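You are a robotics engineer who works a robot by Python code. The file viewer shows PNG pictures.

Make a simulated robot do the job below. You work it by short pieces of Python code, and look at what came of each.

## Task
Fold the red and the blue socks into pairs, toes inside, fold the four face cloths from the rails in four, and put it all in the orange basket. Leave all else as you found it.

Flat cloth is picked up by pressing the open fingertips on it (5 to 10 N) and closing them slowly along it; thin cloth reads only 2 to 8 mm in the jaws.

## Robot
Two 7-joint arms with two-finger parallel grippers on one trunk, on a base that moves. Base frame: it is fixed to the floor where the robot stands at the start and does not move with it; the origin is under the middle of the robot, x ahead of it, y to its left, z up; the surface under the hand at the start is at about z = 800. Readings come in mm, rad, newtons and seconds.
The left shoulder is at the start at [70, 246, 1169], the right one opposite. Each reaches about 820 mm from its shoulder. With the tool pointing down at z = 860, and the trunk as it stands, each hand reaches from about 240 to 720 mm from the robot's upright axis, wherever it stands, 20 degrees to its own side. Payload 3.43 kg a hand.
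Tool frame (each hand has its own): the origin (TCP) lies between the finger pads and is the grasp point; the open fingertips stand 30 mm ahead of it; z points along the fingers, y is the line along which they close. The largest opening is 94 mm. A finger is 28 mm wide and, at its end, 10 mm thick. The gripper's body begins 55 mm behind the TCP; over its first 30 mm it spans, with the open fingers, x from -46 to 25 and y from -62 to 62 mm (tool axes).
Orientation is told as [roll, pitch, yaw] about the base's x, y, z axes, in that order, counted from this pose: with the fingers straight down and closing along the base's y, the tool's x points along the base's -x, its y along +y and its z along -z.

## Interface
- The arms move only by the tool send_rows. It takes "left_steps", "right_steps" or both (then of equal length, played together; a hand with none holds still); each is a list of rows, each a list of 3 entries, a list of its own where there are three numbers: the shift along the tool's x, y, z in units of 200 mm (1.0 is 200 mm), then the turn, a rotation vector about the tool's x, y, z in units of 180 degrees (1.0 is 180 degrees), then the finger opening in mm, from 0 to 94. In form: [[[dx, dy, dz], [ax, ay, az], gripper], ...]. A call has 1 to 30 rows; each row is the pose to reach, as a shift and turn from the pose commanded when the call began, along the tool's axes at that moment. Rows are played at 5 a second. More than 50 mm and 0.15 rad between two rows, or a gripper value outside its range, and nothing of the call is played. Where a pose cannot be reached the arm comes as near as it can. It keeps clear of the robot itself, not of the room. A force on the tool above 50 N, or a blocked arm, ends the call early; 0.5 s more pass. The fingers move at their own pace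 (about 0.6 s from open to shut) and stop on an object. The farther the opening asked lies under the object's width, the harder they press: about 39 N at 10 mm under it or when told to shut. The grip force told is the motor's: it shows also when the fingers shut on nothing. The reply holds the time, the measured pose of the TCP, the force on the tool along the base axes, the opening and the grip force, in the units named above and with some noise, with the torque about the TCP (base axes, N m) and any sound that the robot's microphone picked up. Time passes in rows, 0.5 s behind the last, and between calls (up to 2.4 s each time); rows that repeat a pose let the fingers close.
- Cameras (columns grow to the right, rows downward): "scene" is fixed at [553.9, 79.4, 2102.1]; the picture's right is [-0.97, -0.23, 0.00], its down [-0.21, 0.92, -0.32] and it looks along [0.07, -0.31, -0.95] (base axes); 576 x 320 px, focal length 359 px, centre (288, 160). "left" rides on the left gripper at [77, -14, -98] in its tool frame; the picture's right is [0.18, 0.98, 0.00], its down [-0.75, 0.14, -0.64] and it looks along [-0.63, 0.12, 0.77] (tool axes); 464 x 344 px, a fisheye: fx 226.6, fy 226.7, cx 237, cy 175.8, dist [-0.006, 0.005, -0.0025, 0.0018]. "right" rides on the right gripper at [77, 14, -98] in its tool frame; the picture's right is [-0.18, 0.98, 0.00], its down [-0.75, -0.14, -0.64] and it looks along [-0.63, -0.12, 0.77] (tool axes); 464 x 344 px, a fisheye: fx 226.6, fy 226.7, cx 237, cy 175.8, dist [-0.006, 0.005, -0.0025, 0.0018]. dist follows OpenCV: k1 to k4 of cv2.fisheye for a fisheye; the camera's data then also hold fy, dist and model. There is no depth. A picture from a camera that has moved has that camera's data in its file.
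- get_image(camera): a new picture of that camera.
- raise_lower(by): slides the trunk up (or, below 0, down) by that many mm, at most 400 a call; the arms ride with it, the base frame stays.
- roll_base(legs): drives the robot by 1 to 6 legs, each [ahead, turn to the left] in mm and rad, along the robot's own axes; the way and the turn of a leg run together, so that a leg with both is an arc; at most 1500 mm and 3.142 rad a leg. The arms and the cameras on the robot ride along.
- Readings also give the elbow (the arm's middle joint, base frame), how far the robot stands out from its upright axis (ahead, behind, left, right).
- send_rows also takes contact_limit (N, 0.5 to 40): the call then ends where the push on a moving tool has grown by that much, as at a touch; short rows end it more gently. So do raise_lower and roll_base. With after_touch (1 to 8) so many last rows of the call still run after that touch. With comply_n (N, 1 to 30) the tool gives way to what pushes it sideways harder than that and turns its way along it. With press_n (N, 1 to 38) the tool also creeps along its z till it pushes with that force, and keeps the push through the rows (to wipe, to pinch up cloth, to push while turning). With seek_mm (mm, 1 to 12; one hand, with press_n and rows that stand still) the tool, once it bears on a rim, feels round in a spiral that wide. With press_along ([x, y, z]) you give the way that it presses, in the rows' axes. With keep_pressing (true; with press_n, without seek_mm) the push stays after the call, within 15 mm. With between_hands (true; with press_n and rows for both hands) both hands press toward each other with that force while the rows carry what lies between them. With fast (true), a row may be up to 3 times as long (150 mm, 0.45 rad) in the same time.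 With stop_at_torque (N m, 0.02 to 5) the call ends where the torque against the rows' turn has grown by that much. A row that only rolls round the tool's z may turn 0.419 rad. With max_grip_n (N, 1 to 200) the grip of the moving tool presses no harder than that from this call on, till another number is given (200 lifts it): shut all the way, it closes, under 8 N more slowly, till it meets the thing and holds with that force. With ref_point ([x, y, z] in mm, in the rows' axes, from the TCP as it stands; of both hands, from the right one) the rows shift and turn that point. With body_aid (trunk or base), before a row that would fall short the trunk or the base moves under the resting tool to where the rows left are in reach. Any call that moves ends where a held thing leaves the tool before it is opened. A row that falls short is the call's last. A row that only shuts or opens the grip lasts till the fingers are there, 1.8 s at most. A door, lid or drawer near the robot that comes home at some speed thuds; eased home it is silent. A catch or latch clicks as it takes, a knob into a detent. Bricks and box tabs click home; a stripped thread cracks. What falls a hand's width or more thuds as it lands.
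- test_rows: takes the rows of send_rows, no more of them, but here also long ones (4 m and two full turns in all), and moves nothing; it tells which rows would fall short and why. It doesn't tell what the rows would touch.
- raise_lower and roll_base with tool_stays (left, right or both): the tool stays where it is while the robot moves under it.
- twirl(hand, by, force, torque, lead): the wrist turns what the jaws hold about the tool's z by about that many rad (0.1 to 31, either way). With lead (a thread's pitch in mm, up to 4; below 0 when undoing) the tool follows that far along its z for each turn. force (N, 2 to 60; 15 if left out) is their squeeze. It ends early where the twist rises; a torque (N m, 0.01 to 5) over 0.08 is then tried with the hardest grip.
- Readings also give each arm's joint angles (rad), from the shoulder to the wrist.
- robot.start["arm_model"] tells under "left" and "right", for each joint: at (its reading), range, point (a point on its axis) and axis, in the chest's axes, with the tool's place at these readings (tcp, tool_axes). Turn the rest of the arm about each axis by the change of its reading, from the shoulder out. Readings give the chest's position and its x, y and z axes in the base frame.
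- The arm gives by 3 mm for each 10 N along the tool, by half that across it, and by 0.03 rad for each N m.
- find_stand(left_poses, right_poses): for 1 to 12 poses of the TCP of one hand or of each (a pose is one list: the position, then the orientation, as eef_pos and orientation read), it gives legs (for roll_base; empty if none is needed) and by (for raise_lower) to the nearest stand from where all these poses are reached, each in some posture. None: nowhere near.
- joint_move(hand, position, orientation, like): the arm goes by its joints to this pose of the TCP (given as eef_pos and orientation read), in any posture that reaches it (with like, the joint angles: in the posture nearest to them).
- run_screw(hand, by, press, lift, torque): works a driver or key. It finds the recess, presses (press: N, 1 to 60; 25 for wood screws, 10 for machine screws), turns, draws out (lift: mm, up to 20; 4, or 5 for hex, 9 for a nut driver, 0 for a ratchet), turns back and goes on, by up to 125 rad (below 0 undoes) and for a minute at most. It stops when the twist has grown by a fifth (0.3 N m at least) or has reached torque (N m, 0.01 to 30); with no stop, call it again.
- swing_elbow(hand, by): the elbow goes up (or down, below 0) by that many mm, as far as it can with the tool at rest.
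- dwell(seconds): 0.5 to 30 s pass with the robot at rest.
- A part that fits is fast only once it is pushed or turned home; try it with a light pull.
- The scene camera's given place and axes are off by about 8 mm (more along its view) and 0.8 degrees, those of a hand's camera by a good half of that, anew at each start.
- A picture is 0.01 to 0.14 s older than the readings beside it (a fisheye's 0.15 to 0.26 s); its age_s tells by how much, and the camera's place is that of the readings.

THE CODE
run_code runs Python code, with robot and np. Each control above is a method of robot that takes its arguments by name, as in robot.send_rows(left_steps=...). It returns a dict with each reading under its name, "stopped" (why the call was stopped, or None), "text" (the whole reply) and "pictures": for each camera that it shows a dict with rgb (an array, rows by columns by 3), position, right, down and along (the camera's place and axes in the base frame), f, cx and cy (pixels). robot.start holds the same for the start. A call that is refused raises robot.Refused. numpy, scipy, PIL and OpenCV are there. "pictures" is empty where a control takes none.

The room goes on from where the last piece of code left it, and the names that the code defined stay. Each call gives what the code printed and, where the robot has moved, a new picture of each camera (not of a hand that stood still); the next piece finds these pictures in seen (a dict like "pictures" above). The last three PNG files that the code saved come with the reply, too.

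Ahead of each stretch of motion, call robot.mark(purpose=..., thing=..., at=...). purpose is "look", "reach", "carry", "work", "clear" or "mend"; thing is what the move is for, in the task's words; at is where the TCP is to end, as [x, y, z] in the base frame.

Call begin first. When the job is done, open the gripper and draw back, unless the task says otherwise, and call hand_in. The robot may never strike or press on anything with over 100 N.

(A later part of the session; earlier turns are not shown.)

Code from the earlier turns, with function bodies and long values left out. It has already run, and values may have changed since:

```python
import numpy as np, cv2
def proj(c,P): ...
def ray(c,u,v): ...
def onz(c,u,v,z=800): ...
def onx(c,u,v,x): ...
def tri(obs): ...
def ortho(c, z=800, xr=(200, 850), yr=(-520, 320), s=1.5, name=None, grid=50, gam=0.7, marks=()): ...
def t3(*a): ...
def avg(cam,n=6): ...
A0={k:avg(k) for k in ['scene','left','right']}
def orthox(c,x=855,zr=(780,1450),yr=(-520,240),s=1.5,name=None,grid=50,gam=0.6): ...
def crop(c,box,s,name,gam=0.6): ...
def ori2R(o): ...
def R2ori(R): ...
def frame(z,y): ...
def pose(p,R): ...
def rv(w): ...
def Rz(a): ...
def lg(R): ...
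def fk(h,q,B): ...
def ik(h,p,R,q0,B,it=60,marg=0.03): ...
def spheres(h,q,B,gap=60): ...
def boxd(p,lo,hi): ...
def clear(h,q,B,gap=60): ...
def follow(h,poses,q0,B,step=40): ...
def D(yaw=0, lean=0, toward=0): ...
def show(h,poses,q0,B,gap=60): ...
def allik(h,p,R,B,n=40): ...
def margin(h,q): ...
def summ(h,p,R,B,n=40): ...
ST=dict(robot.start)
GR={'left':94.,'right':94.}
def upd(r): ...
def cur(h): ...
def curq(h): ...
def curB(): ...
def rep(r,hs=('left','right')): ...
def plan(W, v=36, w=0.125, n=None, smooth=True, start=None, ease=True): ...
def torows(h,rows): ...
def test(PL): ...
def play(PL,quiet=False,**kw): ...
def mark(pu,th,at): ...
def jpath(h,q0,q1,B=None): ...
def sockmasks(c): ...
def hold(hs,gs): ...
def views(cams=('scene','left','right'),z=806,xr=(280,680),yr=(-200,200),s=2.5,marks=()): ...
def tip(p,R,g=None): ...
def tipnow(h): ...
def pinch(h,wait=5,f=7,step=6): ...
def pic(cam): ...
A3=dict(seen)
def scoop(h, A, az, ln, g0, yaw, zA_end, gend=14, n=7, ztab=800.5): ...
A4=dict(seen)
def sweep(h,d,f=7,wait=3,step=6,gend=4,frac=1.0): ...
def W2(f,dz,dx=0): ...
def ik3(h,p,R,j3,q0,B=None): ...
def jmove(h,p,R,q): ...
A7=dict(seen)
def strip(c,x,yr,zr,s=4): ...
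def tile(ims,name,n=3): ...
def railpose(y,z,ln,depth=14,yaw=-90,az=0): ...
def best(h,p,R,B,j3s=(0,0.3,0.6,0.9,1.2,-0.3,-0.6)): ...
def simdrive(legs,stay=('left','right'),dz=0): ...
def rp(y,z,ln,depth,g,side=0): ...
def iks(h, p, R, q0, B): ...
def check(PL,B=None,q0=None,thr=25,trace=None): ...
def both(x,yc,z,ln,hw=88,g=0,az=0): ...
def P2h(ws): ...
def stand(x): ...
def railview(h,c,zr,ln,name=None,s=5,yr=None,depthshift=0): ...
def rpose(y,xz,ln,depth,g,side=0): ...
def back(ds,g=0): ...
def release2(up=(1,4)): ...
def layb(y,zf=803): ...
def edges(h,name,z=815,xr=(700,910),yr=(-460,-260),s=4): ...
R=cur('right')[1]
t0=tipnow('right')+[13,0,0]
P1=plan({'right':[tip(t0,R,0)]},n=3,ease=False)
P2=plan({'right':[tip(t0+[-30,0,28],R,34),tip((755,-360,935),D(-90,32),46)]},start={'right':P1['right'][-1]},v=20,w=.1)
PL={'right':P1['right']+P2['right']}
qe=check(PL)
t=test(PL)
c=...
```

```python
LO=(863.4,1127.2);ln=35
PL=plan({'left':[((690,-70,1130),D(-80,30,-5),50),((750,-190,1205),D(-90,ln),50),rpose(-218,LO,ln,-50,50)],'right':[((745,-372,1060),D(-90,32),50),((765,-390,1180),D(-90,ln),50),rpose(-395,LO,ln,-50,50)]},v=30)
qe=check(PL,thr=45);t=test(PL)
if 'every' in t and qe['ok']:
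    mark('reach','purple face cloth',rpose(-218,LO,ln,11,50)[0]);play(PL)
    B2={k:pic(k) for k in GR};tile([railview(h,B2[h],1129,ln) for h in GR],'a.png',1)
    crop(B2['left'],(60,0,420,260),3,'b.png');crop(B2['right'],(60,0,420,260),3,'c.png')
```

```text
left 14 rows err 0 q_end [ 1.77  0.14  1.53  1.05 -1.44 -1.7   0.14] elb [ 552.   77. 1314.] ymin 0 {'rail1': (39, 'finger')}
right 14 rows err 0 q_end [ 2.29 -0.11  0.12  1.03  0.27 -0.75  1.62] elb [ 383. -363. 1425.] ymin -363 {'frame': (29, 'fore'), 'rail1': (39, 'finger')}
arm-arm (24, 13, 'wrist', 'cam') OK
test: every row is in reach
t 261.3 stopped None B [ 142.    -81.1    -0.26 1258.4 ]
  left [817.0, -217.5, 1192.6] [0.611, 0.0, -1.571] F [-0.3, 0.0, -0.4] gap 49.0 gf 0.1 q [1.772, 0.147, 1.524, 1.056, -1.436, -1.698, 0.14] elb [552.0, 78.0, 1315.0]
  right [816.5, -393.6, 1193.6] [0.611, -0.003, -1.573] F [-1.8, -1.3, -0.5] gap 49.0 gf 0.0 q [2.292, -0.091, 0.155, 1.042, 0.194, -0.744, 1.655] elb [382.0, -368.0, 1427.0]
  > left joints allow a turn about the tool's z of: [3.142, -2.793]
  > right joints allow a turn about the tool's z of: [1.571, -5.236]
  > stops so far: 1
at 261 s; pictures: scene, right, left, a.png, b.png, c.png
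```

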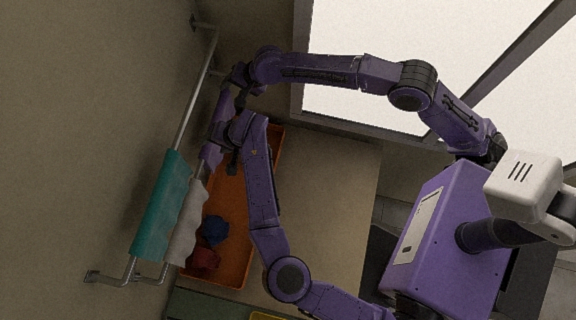

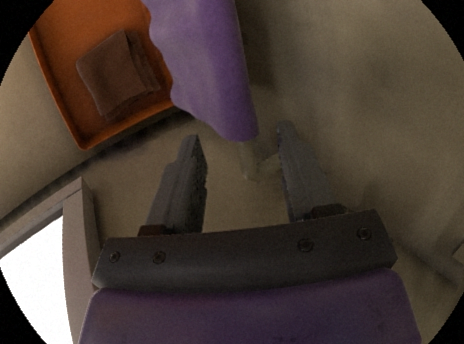

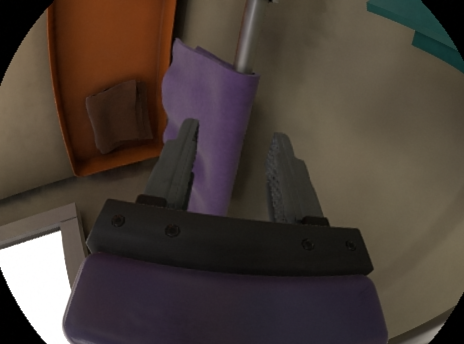

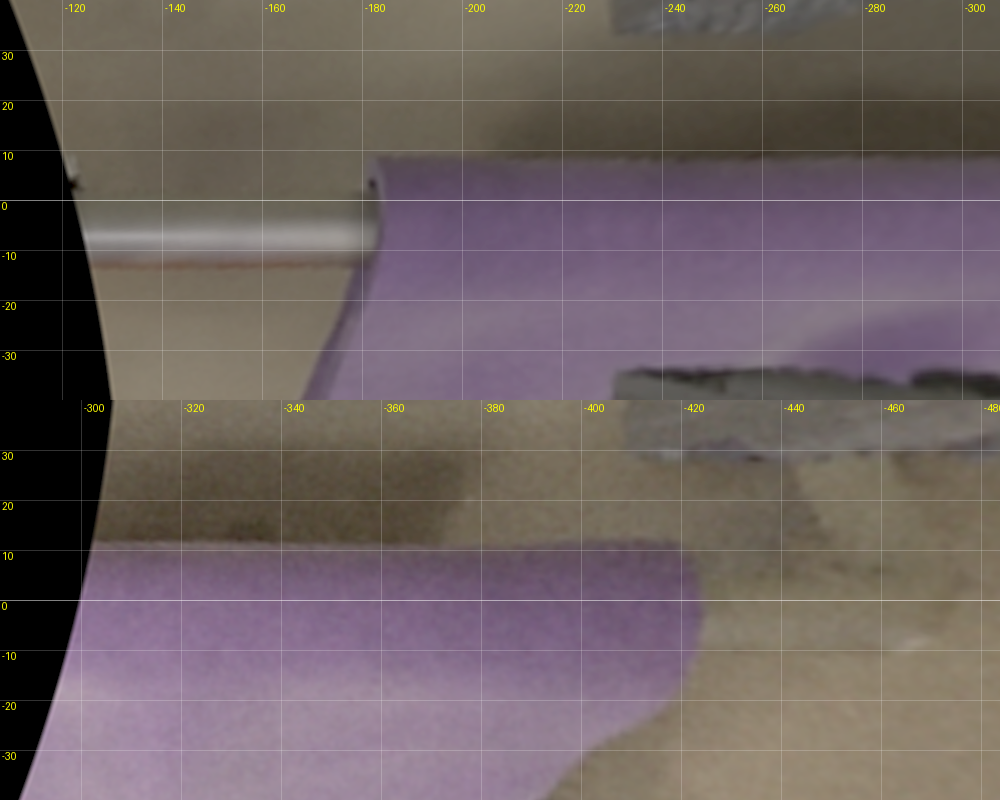

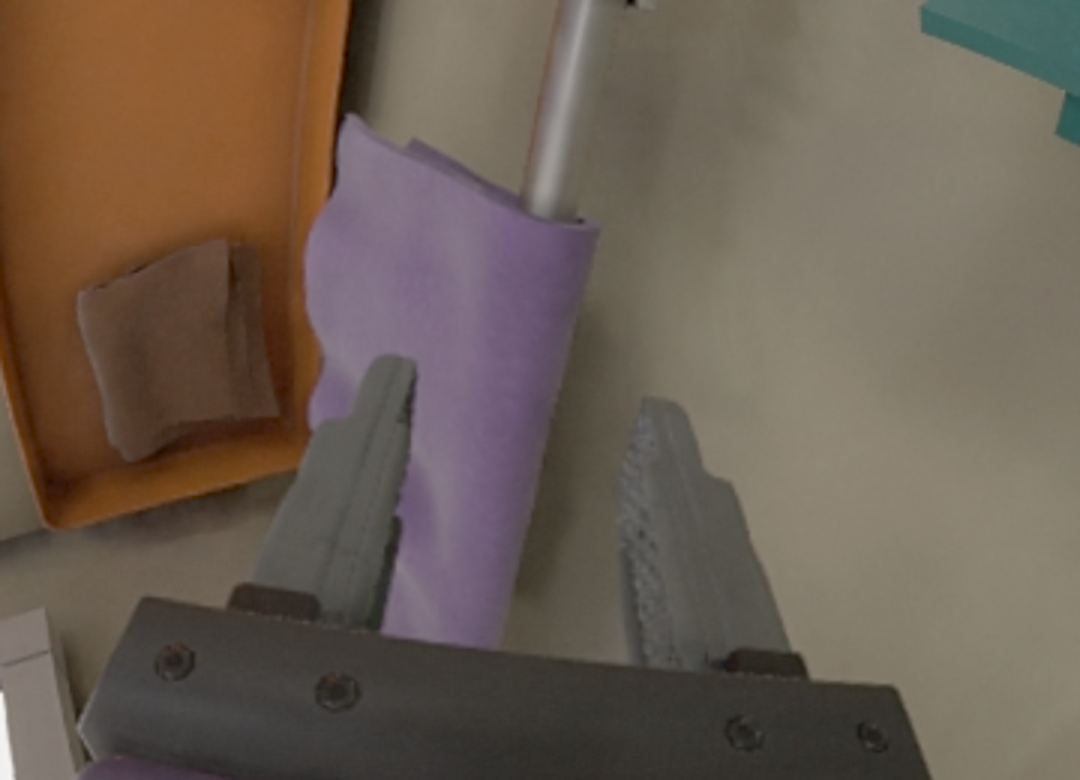

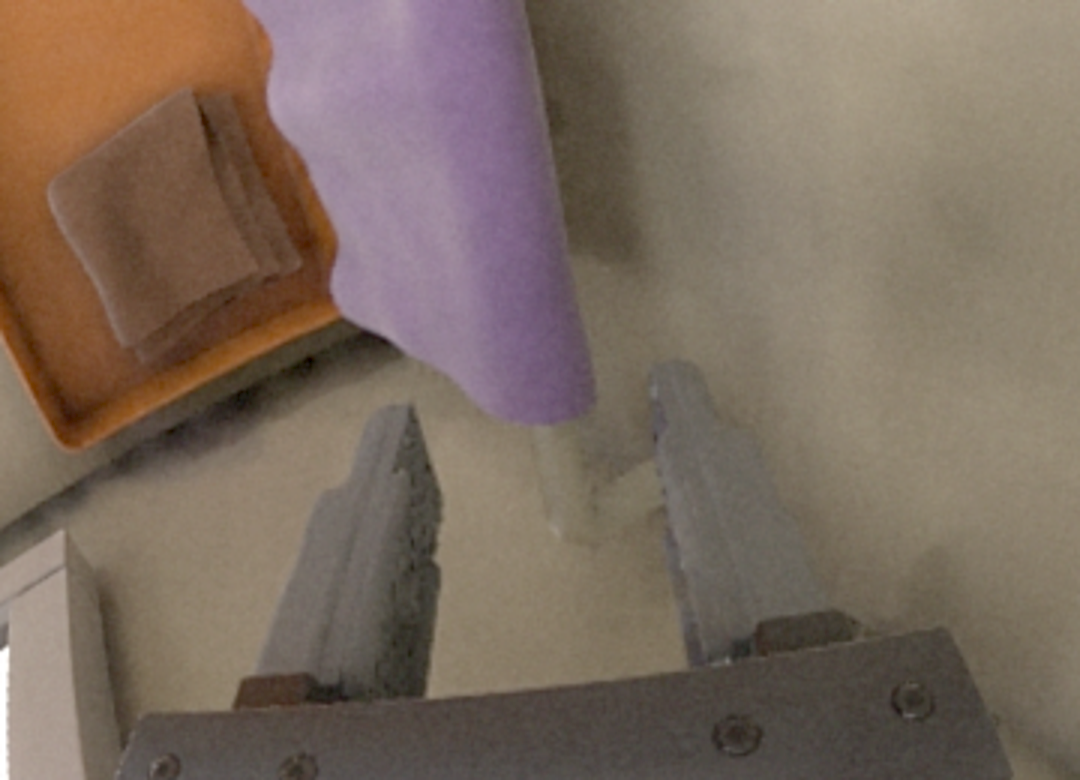

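```python
c=B2['left']
print('front',tri([(c,60+352/3,114/3),(A3['left'],330+452/5,100+508/5),(A7['left'],363,227)]))
print('back',tri([(c,60+415/3,139/3),(A3['left'],330+463/5,100+507/5),(A7['left'],370,227)]))
print('teal front',tri([(c,60+922/3,28/3),(A0['scene'],70+492/4,692/4)]),'back',onx(c,60+1057/3,135/3,875))
crop(A7['left'],(340,200,440,320),8,'a.png');crop(A4['left'],(350,230,450,330),8,'b.png')
tile([strip(A4['left'],865,(-260,-100),(960,1160),s=3),strip(A7['left'],865,(-260,-100),(960,1160),s=3),strip(A3['left'],865,(-260,-100),(960,1160),s=3)],'c.png')
```

```text
front (array([ 851.6, -171.8, 1009.1]), [1.5, 2.9, 3.2])
back (array([ 875.5, -181.4, 1016. ]), [0.9, 3.9, 4.2])
teal front (array([ 851. , -119. , 1213.8]), [0.5, 0.5]) back [ 875.   -123.43 1232.11]
at 261 s; pictures: a.png, b.png, c.png
```

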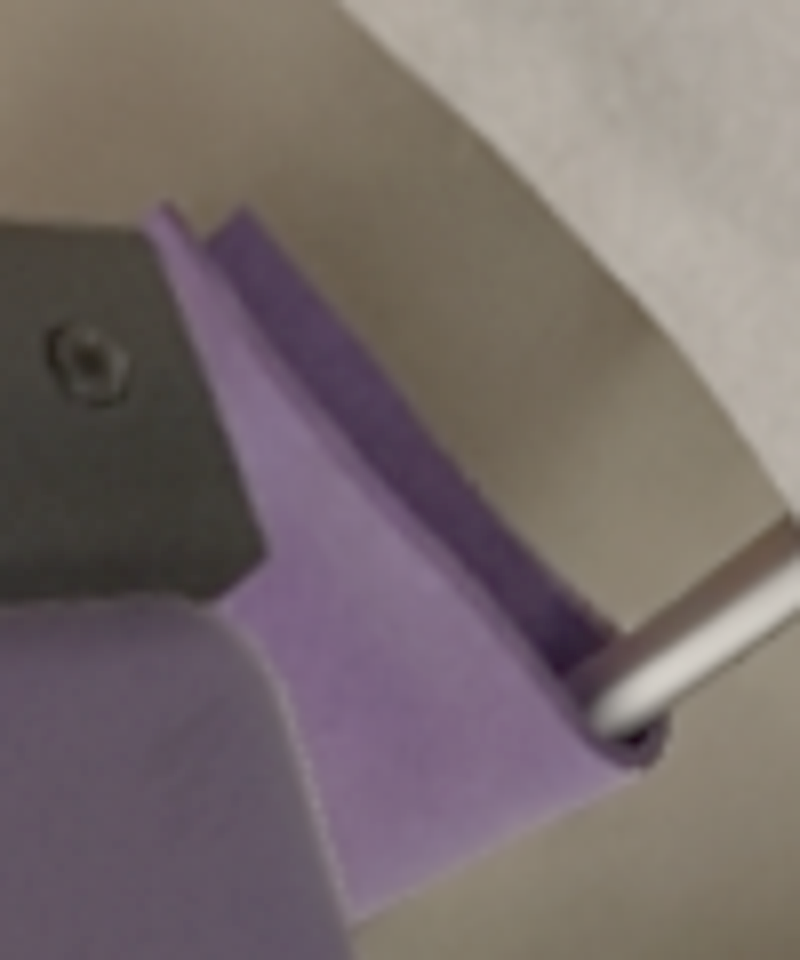

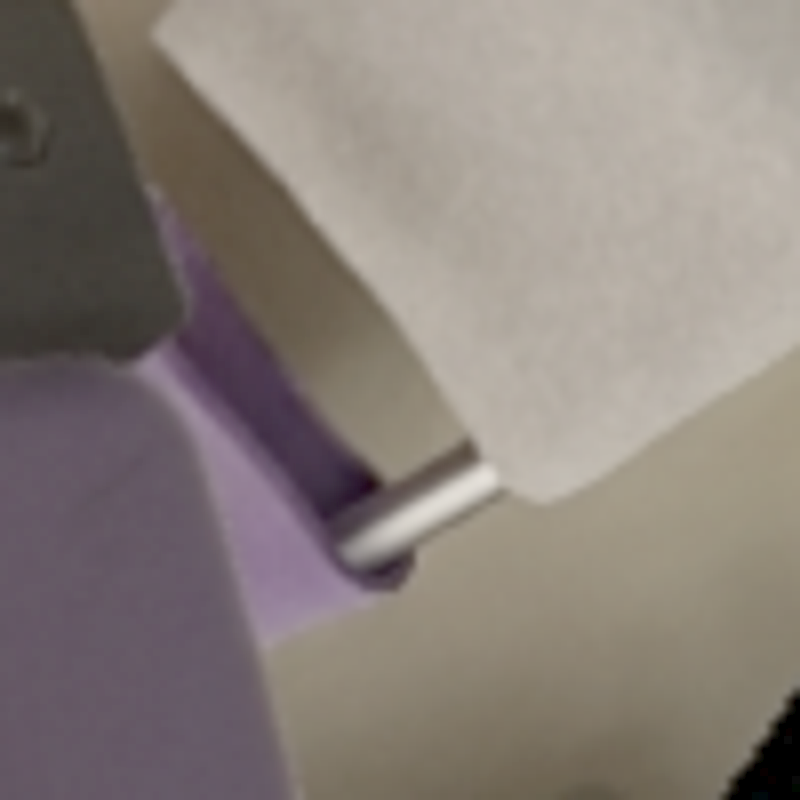

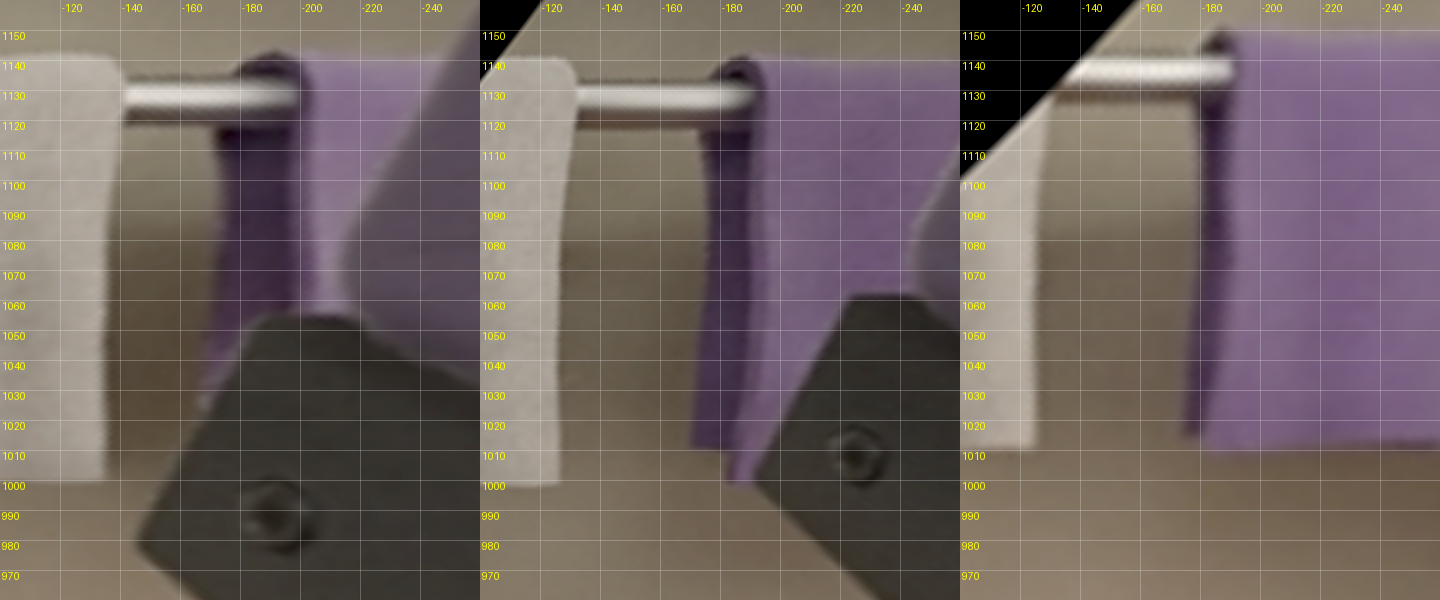

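```python
def takerail(name,yl,yr,XZ,ln,depth=11):
    PL=plan({'left':[rpose(yl,XZ,ln,-25,50),rpose(yl,XZ,ln,depth,50)],'right':[rpose(yr,XZ,ln,-25,50),rpose(yr,XZ,ln,depth,50)]},v=14)
    qe=check(PL);t=test(PL)
    if not('every' in t and qe['ok']): return False
    mark('reach',name,rpose(yl,XZ,ln,depth,50)[0]);r=play(PL,quiet=True)
    if r['stopped'] or max(np.linalg.norm(ST[h+'_contact_force']) for h in GR)>7: rep(r);return False
    r=play(hold(['left','right'],[0]*6),max_grip_n=9)
    if r['stopped'] or not all(17<ST[h+'_finger_gap']<28 for h in GR): return False
    mark('carry',name,(452,-125,835))
    r=play(back([2,4.5,7,9.5,12,14,16,18,20,22,24,27,31]),max_grip_n=9,quiet=True)
    if r['stopped']: return False
    r=play(back([4,8,12,16]),max_grip_n=200)
    return not r['stopped'] and all(ST[h+'_finger_gap']>4 for h in GR)
ok=takerail('purple face cloth',-214,-392,LO,35)
print(ok)
for k,n in zip(GR,'ab'): crop(pic(k),(100,0,380,210),4,n+'.png')
```

```text
left 6 rows err 0 q_end [ 1.68  0.09  1.5   0.89 -1.54 -1.55  0.01] elb [ 552.   62. 1288.] ymin 0 {'rail1': (5, 'finger')}
right 6 rows err 0 q_end [ 2.05 -0.12  0.14  0.77  0.19 -0.78  1.67] elb [ 415. -368. 1365.] ymin -368 {'rail1': (5, 'finger')}
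arm-arm (23, 0, 'wrist', 'cam') OK
test: every row is in reach
t 266.2 stopped None B [ 142.1   -81.6    -0.26 1256.8 ]
  left [852.3, -214.9, 1141.9] [0.604, 0.002, -1.573] F [-3.5, 0.5, -0.1] gap 22.0 gf 8.1 q [1.686, 0.087, 1.489, 0.876, -1.517, -1.546, -0.002] elb [552.0, 60.0, 1288.0]
  right [852.7, -392.7, 1142.0] [0.609, -0.003, -1.571] F [-2.4, -1.0, 0.0] gap 22.6 gf 6.0 q [2.053, -0.126, 0.134, 0.764, 0.199, -0.789, 1.674] elb [416.0, -368.0, 1364.0]
  > left joints allow a turn about the tool's z of: [2.967, -2.967]
  > right joints allow a turn about the tool's z of: [1.571, -5.061]
  > stops so far: 1
t 271.0 stopped None B [ 142.1   -81.5    -0.26 1256.9 ]
  left [826.1, -214.7, 1180.8] [0.611, 0.002, -1.573] F [0.4, 0.2, -0.7] gap 8.1 gf 10.8 q [1.754, 0.145, 1.515, 1.028, -1.457, -1.667, 0.108] elb [553.0, 77.0, 1308.0]
  right [826.0, -391.9, 1181.0] [0.614, -0.003, -1.569] F [-1.2, -1.2, -0.6] gap 8.4 gf 11.0 q [2.241, -0.103, 0.148, 0.986, 0.202, -0.745, 1.651] elb [391.0, -367.0, 1413.0]
  > left joints allow a turn about the tool's z of: [2.967, -2.967]
  > right joints allow a turn about the tool's z of: [1.571, -5.236]
  > stops so far: 1
True
at 271 s; pictures: scene, right, left, a.png, b.png
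```

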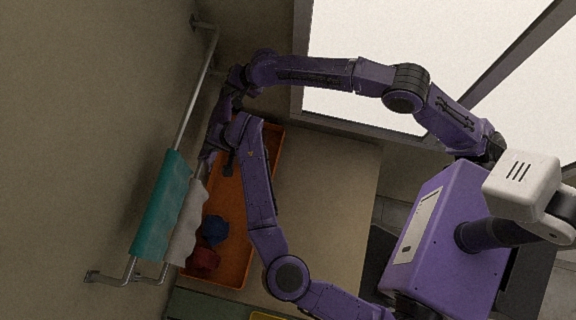

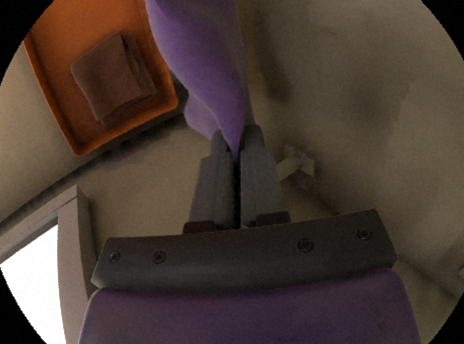

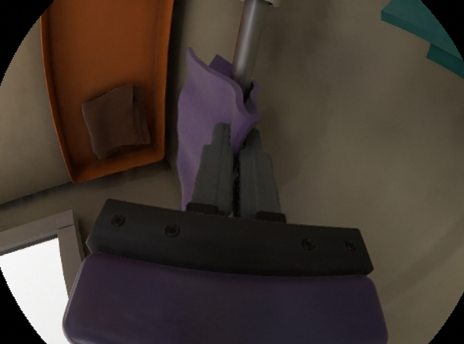

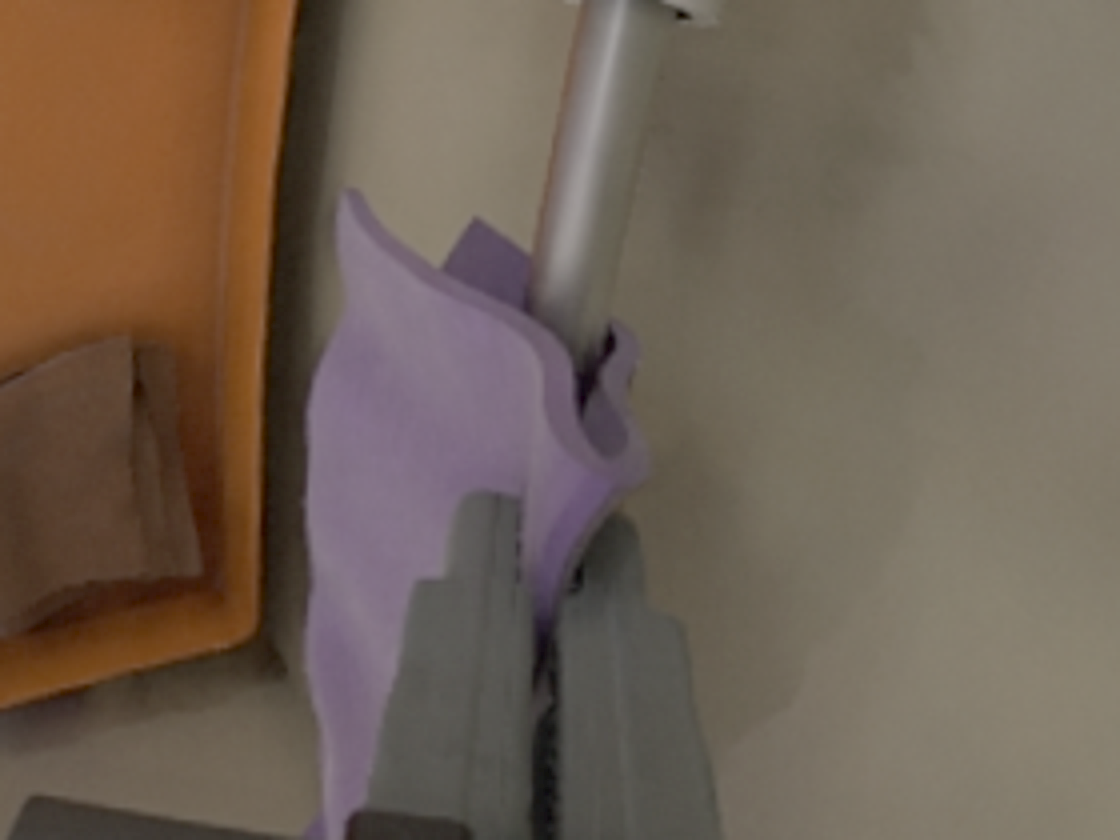

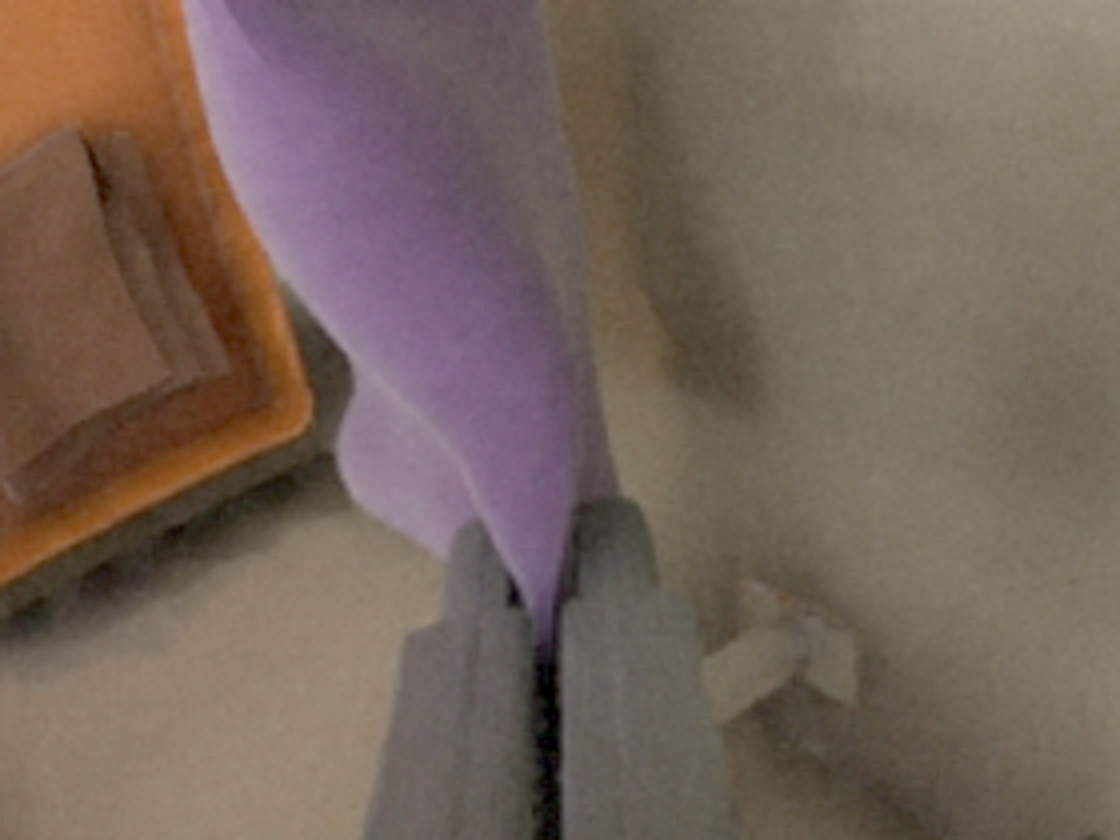

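```python
r=rep(robot.roll_base(legs=[[-135,0]]))
def laydown(name,mid,yc=-125,xe=452):
    hw=(tipnow('left')[1]-tipnow('right')[1])/2+1.2
    ws=[both(m[0],m[1],m[2],m[3],hw) for m in mid]+[both(xe+150,yc,950,40,hw),both(xe+95,yc,885,40,hw),both(xe+30,yc,832,40,hw),both(xe,yc,812,40,hw)]
    PL=plan(P2h(ws),v=28);qe=check(PL,thr=40);t=test(PL)
    if 'every' in t and qe['ok']:
        mark('carry',name,ws[-1][0][0]);r=play(PL);return not r['stopped']
if not r['stopped'] and all(ST[h+'_finger_gap']>4 for h in GR):
    ok=laydown('purple face cloth',[(650,-175,1060,38)])
    for k,n in zip(GR,'ab'): crop(pic(k),(100,0,440,230),3,n+'.png')
    ortho(pic('scene'),z=808,name='c.png',xr=(380,640),yr=(-300,40),s=3)
```

```text
t 274.6 stopped None B [  13.1   -47.     -0.26 1256.9 ]
  left [696.6, -181.7, 1180.5] [0.609, 0.002, -1.574] F [-0.2, -0.2, -0.2] gap 8.1 gf 10.5 q [1.756, 0.143, 1.515, 1.028, -1.456, -1.667, 0.108] elb [423.0, 110.0, 1309.0]
  right [696.4, -358.8, 1180.0] [0.613, -0.003, -1.571] F [-1.5, -1.8, -0.6] gap 8.4 gf 11.1 q [2.241, -0.103, 0.148, 0.984, 0.204, -0.747, 1.651] elb [260.0, -333.0, 1412.0]
  > stops so far: 1
left 19 rows err 0 q_end [ 1.19  0.57  1.03  2.02 -2.35 -1.75  1.14] elb [ 405.  242. 1146.] ymin 0 {}
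right 19 rows err 0 q_end [ 1.8  -0.11  0.4   1.9   0.06  0.98  0.81] elb [ 304. -334. 1294.] ymin -336 {}
arm-arm (24, 0, 'wrist', 'cam') OK
test: every row is in reach
t 277.1 stopped stopped in row 2 (right hand): the arm was blocked; the commanded pose is now the measured one B [  12.4   -46.7    -0.26 1256.7 ]
  left [695.5, -181.5, 1181.2] [0.609, 0.002, -1.574] F [-0.1, 0.8, -0.6] gap 8.1 gf 10.7 q [1.761, 0.143, 1.508, 1.028, -1.449, -1.663, 0.108] elb [423.0, 110.0, 1310.0]
  right [695.1, -357.5, 1180.5] [0.613, -0.003, -1.571] F [-1.3, -1.2, 0.0] gap 8.4 gf 10.7 q [1.97, 0.298, 1.047, 0.99, -0.976, -1.045, 2.238] elb [258.0, -431.0, 1354.0]
  > left joints allow a turn about the tool's z of: [2.967, -2.967]
  > right joints allow a turn about the tool's z of: [1.571, -5.236]
  > the right forearm leant on something, up to 21 N
  > stops so far: 2
  > stopped in row 2 (right hand): the arm was blocked; the commanded pose is now the measured one
at 278 s; pictures: scene, right, left, a.png, b.png, c.png
```

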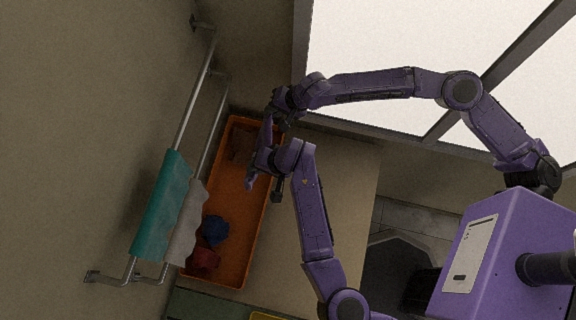

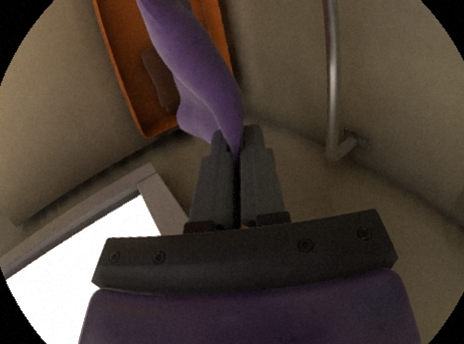

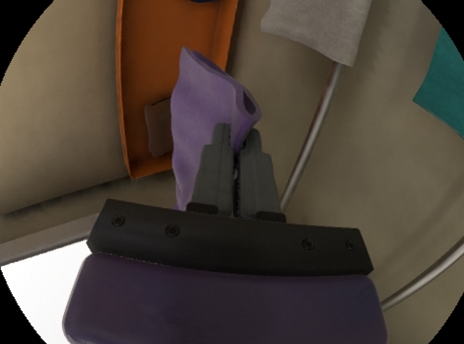

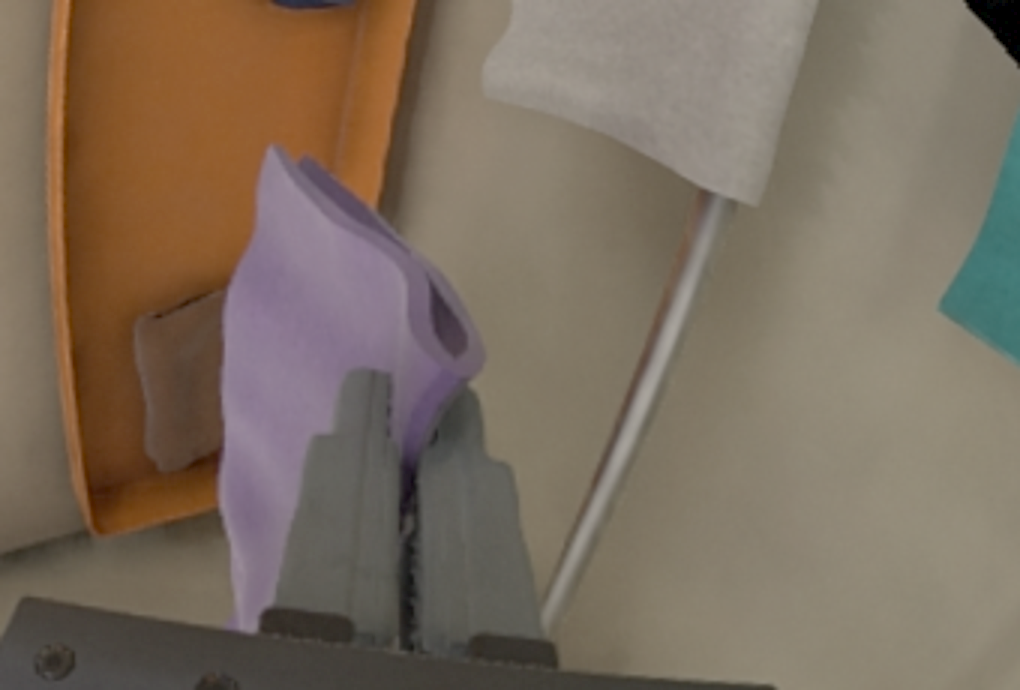

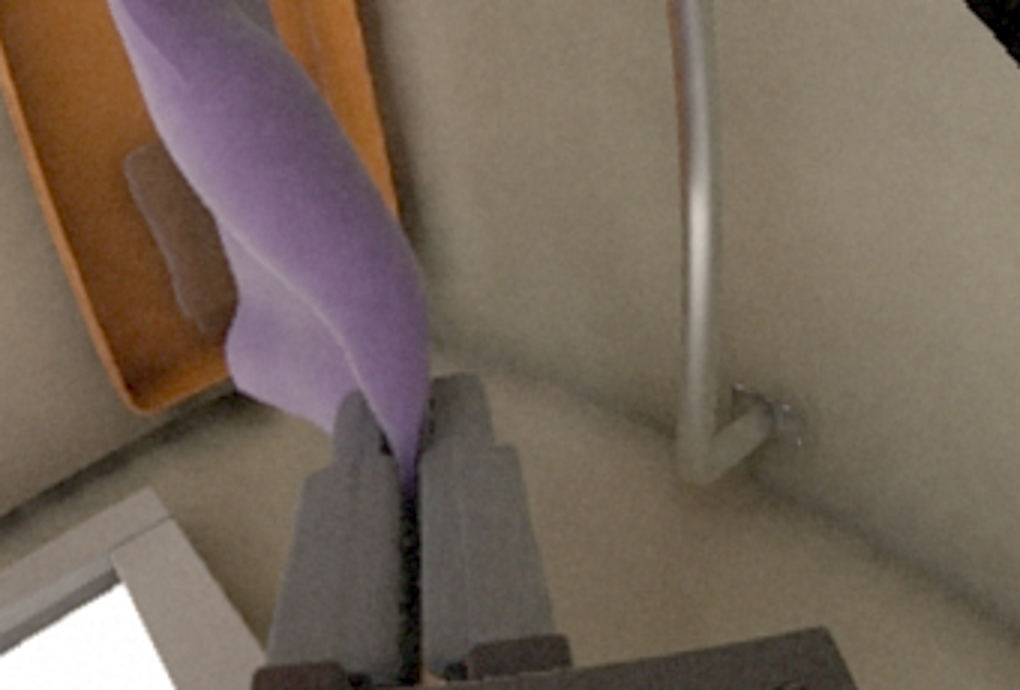

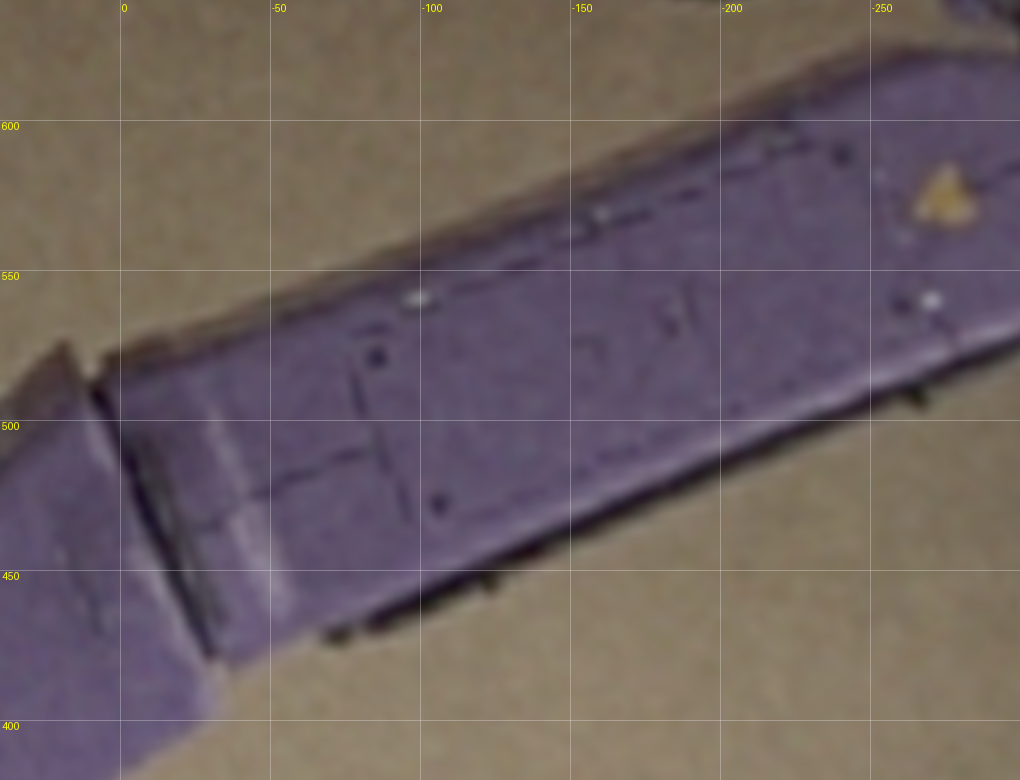

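```python
import inspect
from PIL import Image
c=pic('scene'); Image.fromarray(c['rgb']).resize((1152,640),Image.LANCZOS).save('s.png')
c=pic('right'); Image.fromarray(c['rgb']).resize((928,688),Image.LANCZOS).save('r.png')
c=pic('left'); Image.fromarray(c['rgb']).resize((928,688),Image.LANCZOS).save('l.png')
print(ST.keys() if hasattr(ST,'keys') else ST)
```

```text
dict_keys(['stopped', 'text', 'time', 'left_eef_pos', 'left_orientation', 'left_contact_force', 'left_wrist_torque', 'left_finger_gap', 'left_grasp_force', 'left_joint angles', 'left_elbow', 'right_eef_pos', 'right_orientation', 'right_contact_force', 'right_wrist_torque', 'right_finger_gap', 'right_grasp_force', 'right_joint angles', 'right_elbow', 'trunk travel left (down, up)', 'robot x, y, heading', 'stands out', 'chest position', 'chest axes', 'pictures', 'arm_model', "left joints allow a turn about the tool's z of", "right joints allow a turn about the tool's z of", 'left_mean force', 'right_mean force', 'cut short', 'stops so far', 'stopped in leg 1', 'the right forearm leant on something, up to 21 N', 'stopped in row 2 (right hand)'])
at 278 s; pictures: s.png, r.png, l.png
```

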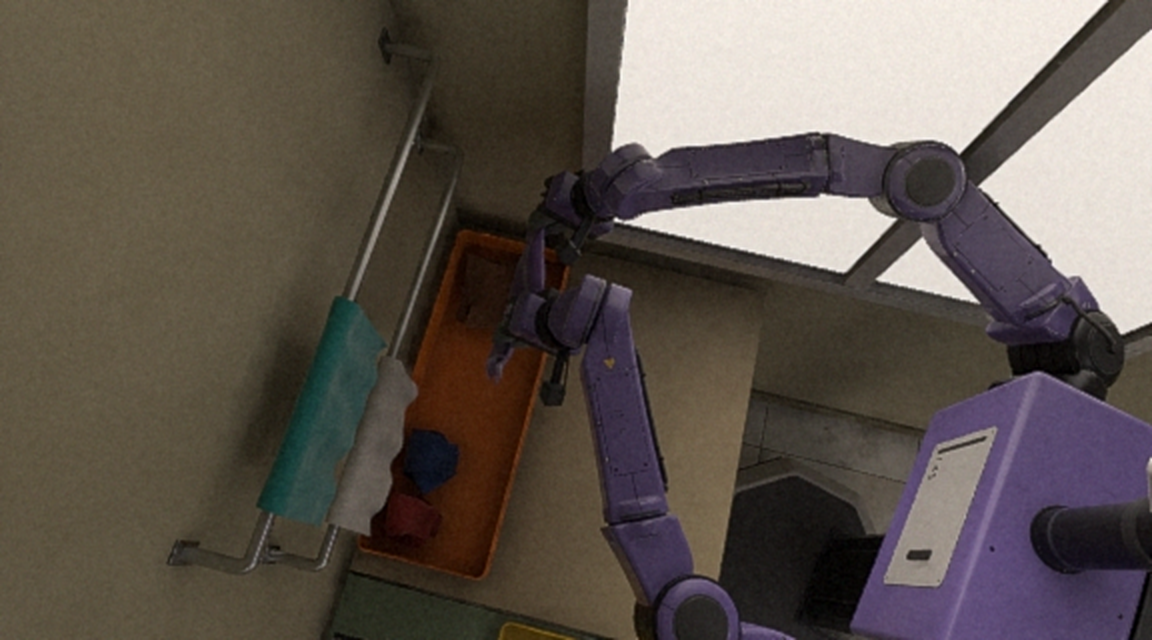

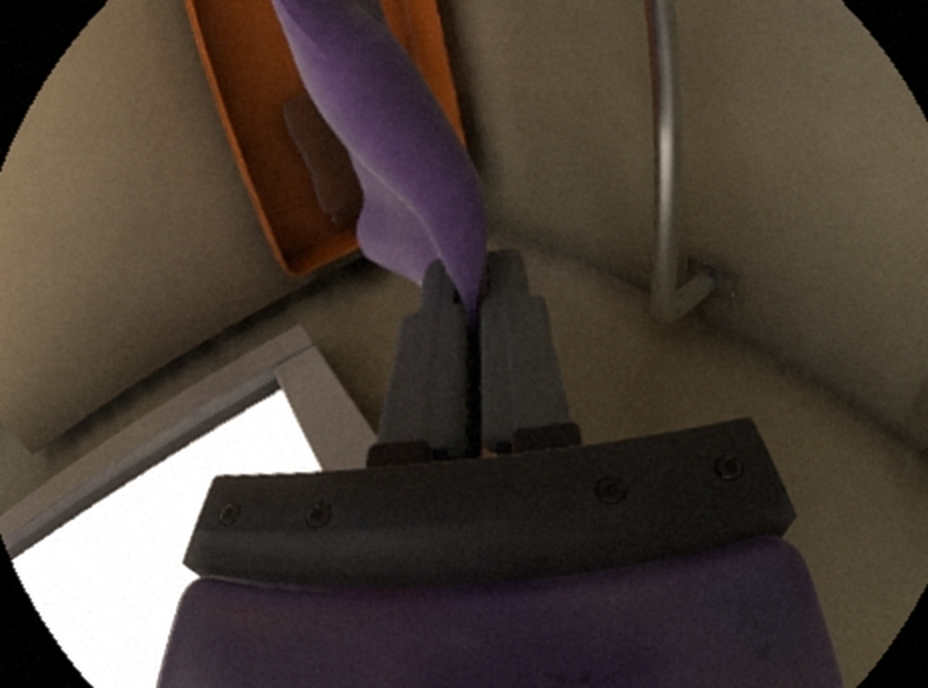

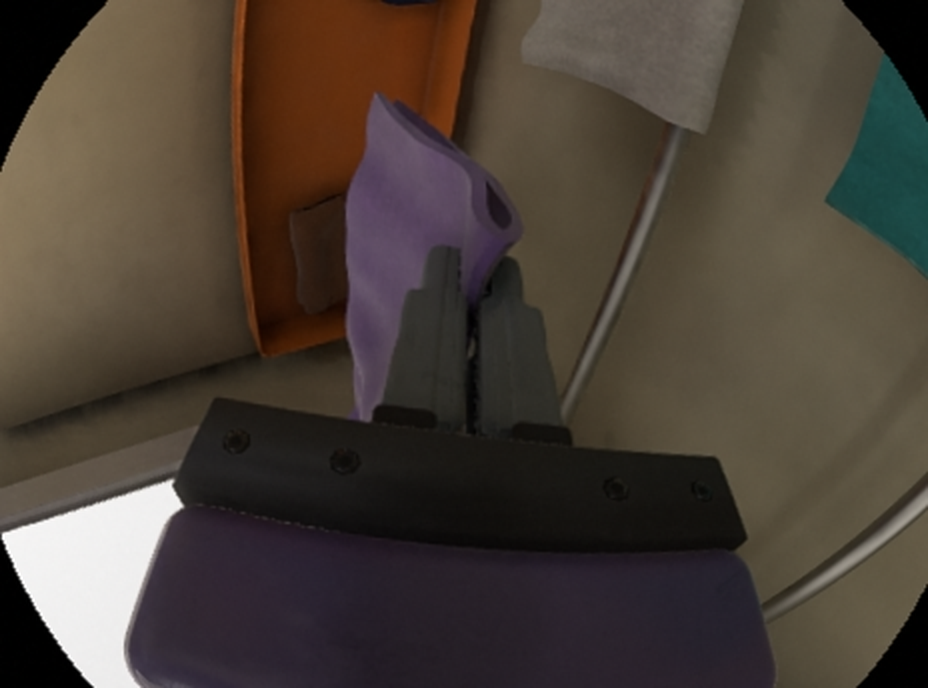

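```python
mark('mend','purple face cloth',cur('right')[0])
r=robot.swing_elbow(hand='right',by=55); rep(r)
print(r['text'])
```

```text
t 279.8 stopped None B [  12.2   -46.2    -0.26 1256.9 ]
  left [695.4, -180.8, 1181.2] [0.609, 0.002, -1.574] F [-0.2, 0.2, -0.8] gap 8.1 gf 11.1 q [1.759, 0.145, 1.508, 1.03, -1.45, -1.663, 0.108] elb [423.0, 111.0, 1310.0]
  right [695.3, -357.1, 1180.4] [0.614, -0.004, -1.571] F [-1.3, -1.5, -0.6] gap 8.1 gf 11.2 q [2.19, 0.063, 0.449, 0.988, -0.291, -0.785, 1.908] elb [257.0, -373.0, 1404.0]
  > stops so far: 2
time: 279.8
left_eef_pos: [695.4, -180.8, 1181.2]
left_orientation: [0.609, 0.002, -1.574]
left_contact_force: [-0.2, 0.2, -0.8]
left_wrist_torque: [0.01, -0.06, 0.01]
left_finger_gap: 8.1
left_grasp_force: 11.1
left_joint angles: [1.759, 0.145, 1.508, 1.03, -1.45, -1.663, 0.108]
left_elbow: [423.0, 111.0, 1310.0]
right_eef_pos: [695.3, -357.1, 1180.4]
right_orientation: [0.614, -0.004, -1.571]
right_contact_force: [-1.3, -1.5, -0.6]
right_wrist_torque: [0.15, -0.15, 0.02]
right_finger_gap: 8.1
right_grasp_force: 11.2
right_joint angles: [2.19, 0.063, 0.449, 0.988, -0.291, -0.785, 1.908]
right_elbow: [257.0, -373.0, 1404.0]
trunk travel left (down, up): [-837.0, 3.0]
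robot x, y, heading: [13.4, -42.1, -0.259]
stands out: [770.0, 270.0, 330.0, 320.0]
chest position: [12.2, -46.2, 1256.9]
chest axes: [[0.9658, -0.2594, -0.0001], [0.2594, 0.9658, -0.0005], [0.0002, 0.0004, 1.0]]
stops so far: 2
at 280 s; pictures: scene
```

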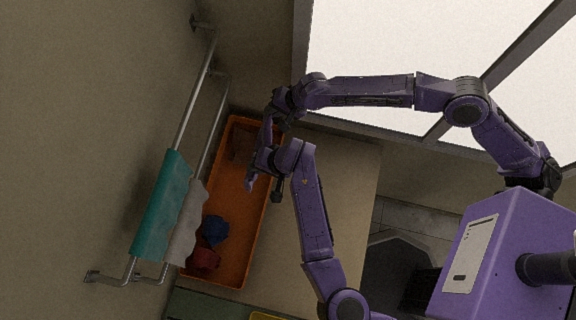

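```python
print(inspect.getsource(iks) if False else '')
def Rz(a): return np.array([[np.cos(a),-np.sin(a),0],[np.sin(a),np.cos(a),0],[0,0,1]])
for turn in (0.16,0.22,0.28):
    B0=curB();B,Q=simdrive([[0,turn]],stay=())
    c=np.array([B0[0],B0[1],0]);S={h:(Rz(turn)@(cur(h)[0]-c)+c,Rz(turn)@cur(h)[1],0) for h in GR}
    hw=89.2;yc=-125;xe=452
    ym=(S['left'][0][1]+S['right'][0][1])/2
    ws=[both(665,(ym+yc)/2,1060,38,hw,az=np.degrees(turn)*.3),both(xe+150,yc,950,40,hw),both(xe+95,yc,885,40,hw),both(xe+30,yc,832,40,hw),both(xe,yc,812,40,hw)]
    try:
        PL=plan(P2h(ws),v=28,start=S)
    except Exception as e:
        print('ERR',e);break
    check(PL,B=B,q0=Q,thr=60,trace='right')
```

```text
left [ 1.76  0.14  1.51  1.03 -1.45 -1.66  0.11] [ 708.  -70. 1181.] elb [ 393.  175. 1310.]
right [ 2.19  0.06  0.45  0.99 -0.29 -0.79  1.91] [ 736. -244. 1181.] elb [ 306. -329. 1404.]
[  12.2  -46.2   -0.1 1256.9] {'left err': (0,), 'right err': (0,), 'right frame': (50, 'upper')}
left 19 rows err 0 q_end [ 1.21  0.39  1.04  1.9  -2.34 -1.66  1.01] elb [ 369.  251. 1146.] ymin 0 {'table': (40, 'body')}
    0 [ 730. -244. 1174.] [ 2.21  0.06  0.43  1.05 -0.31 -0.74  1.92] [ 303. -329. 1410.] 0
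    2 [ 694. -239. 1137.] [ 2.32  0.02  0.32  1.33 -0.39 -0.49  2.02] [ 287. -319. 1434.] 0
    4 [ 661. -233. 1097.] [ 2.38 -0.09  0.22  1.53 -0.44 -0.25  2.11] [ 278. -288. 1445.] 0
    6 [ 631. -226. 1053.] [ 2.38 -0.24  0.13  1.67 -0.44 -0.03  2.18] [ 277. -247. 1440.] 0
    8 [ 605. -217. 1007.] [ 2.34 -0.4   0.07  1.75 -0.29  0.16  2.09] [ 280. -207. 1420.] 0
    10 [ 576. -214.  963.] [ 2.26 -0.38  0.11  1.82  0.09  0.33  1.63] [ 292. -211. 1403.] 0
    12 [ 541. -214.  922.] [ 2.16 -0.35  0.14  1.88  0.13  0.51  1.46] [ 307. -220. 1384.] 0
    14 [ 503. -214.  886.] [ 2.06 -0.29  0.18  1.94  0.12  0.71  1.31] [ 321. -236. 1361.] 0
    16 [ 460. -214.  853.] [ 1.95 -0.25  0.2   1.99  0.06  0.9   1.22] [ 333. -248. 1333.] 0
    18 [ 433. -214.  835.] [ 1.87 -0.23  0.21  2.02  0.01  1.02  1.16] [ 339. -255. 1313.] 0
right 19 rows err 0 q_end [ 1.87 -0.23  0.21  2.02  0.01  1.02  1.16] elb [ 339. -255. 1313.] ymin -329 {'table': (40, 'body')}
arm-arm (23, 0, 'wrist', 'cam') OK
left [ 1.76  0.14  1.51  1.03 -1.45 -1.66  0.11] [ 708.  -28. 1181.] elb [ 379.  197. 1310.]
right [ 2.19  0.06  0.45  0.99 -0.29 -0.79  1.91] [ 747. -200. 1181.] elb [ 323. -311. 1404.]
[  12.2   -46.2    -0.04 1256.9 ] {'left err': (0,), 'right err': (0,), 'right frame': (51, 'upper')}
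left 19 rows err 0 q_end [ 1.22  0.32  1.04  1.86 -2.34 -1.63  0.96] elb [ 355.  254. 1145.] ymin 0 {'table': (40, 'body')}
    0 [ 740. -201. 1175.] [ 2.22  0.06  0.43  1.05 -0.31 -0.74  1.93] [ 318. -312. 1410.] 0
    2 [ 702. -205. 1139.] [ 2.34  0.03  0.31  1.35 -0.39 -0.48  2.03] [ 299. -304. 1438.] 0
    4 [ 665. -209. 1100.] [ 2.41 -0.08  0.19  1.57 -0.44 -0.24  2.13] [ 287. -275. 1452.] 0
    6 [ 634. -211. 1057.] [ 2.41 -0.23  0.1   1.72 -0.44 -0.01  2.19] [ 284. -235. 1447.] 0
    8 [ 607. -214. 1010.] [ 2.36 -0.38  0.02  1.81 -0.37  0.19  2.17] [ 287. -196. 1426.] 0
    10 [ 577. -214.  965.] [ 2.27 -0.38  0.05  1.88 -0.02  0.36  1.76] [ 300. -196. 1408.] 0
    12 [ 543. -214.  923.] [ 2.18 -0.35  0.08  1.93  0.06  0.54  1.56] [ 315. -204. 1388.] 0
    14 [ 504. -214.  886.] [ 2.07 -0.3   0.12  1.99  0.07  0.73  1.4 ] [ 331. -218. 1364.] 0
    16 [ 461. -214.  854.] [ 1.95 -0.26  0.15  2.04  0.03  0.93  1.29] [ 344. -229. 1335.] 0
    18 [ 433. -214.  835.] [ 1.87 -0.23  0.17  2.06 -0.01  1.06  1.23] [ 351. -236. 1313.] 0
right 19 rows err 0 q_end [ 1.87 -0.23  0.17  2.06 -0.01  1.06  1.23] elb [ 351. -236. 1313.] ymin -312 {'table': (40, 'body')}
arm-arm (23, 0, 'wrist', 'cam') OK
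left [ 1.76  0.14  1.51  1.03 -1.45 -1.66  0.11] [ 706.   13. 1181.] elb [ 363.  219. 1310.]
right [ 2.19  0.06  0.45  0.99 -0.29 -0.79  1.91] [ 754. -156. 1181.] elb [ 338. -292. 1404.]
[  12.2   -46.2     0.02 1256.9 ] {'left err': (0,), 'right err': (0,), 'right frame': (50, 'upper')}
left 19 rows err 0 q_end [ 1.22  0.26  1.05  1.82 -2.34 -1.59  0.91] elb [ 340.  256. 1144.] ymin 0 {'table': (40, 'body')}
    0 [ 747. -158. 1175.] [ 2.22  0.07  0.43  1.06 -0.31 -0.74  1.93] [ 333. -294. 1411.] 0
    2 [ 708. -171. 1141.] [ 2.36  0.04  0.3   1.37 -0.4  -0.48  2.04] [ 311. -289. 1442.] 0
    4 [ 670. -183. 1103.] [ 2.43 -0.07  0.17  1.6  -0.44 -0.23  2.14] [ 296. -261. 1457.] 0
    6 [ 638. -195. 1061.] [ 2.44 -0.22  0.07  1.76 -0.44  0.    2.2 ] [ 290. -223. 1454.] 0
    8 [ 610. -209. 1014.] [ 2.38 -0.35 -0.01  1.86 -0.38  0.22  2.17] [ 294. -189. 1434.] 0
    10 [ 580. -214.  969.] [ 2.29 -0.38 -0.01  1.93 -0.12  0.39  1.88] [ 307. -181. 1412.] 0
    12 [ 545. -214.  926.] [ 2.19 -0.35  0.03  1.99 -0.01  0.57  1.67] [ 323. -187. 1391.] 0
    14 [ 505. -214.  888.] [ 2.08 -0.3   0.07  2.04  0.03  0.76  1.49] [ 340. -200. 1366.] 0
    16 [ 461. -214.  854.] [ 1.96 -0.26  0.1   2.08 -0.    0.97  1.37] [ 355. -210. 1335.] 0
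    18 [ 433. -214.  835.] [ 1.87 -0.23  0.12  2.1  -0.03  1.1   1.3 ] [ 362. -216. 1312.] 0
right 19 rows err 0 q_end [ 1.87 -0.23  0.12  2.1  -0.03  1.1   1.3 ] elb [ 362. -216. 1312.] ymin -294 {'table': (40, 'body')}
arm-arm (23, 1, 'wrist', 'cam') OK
at 280 s; pictures: none, as the robot has not moved
```

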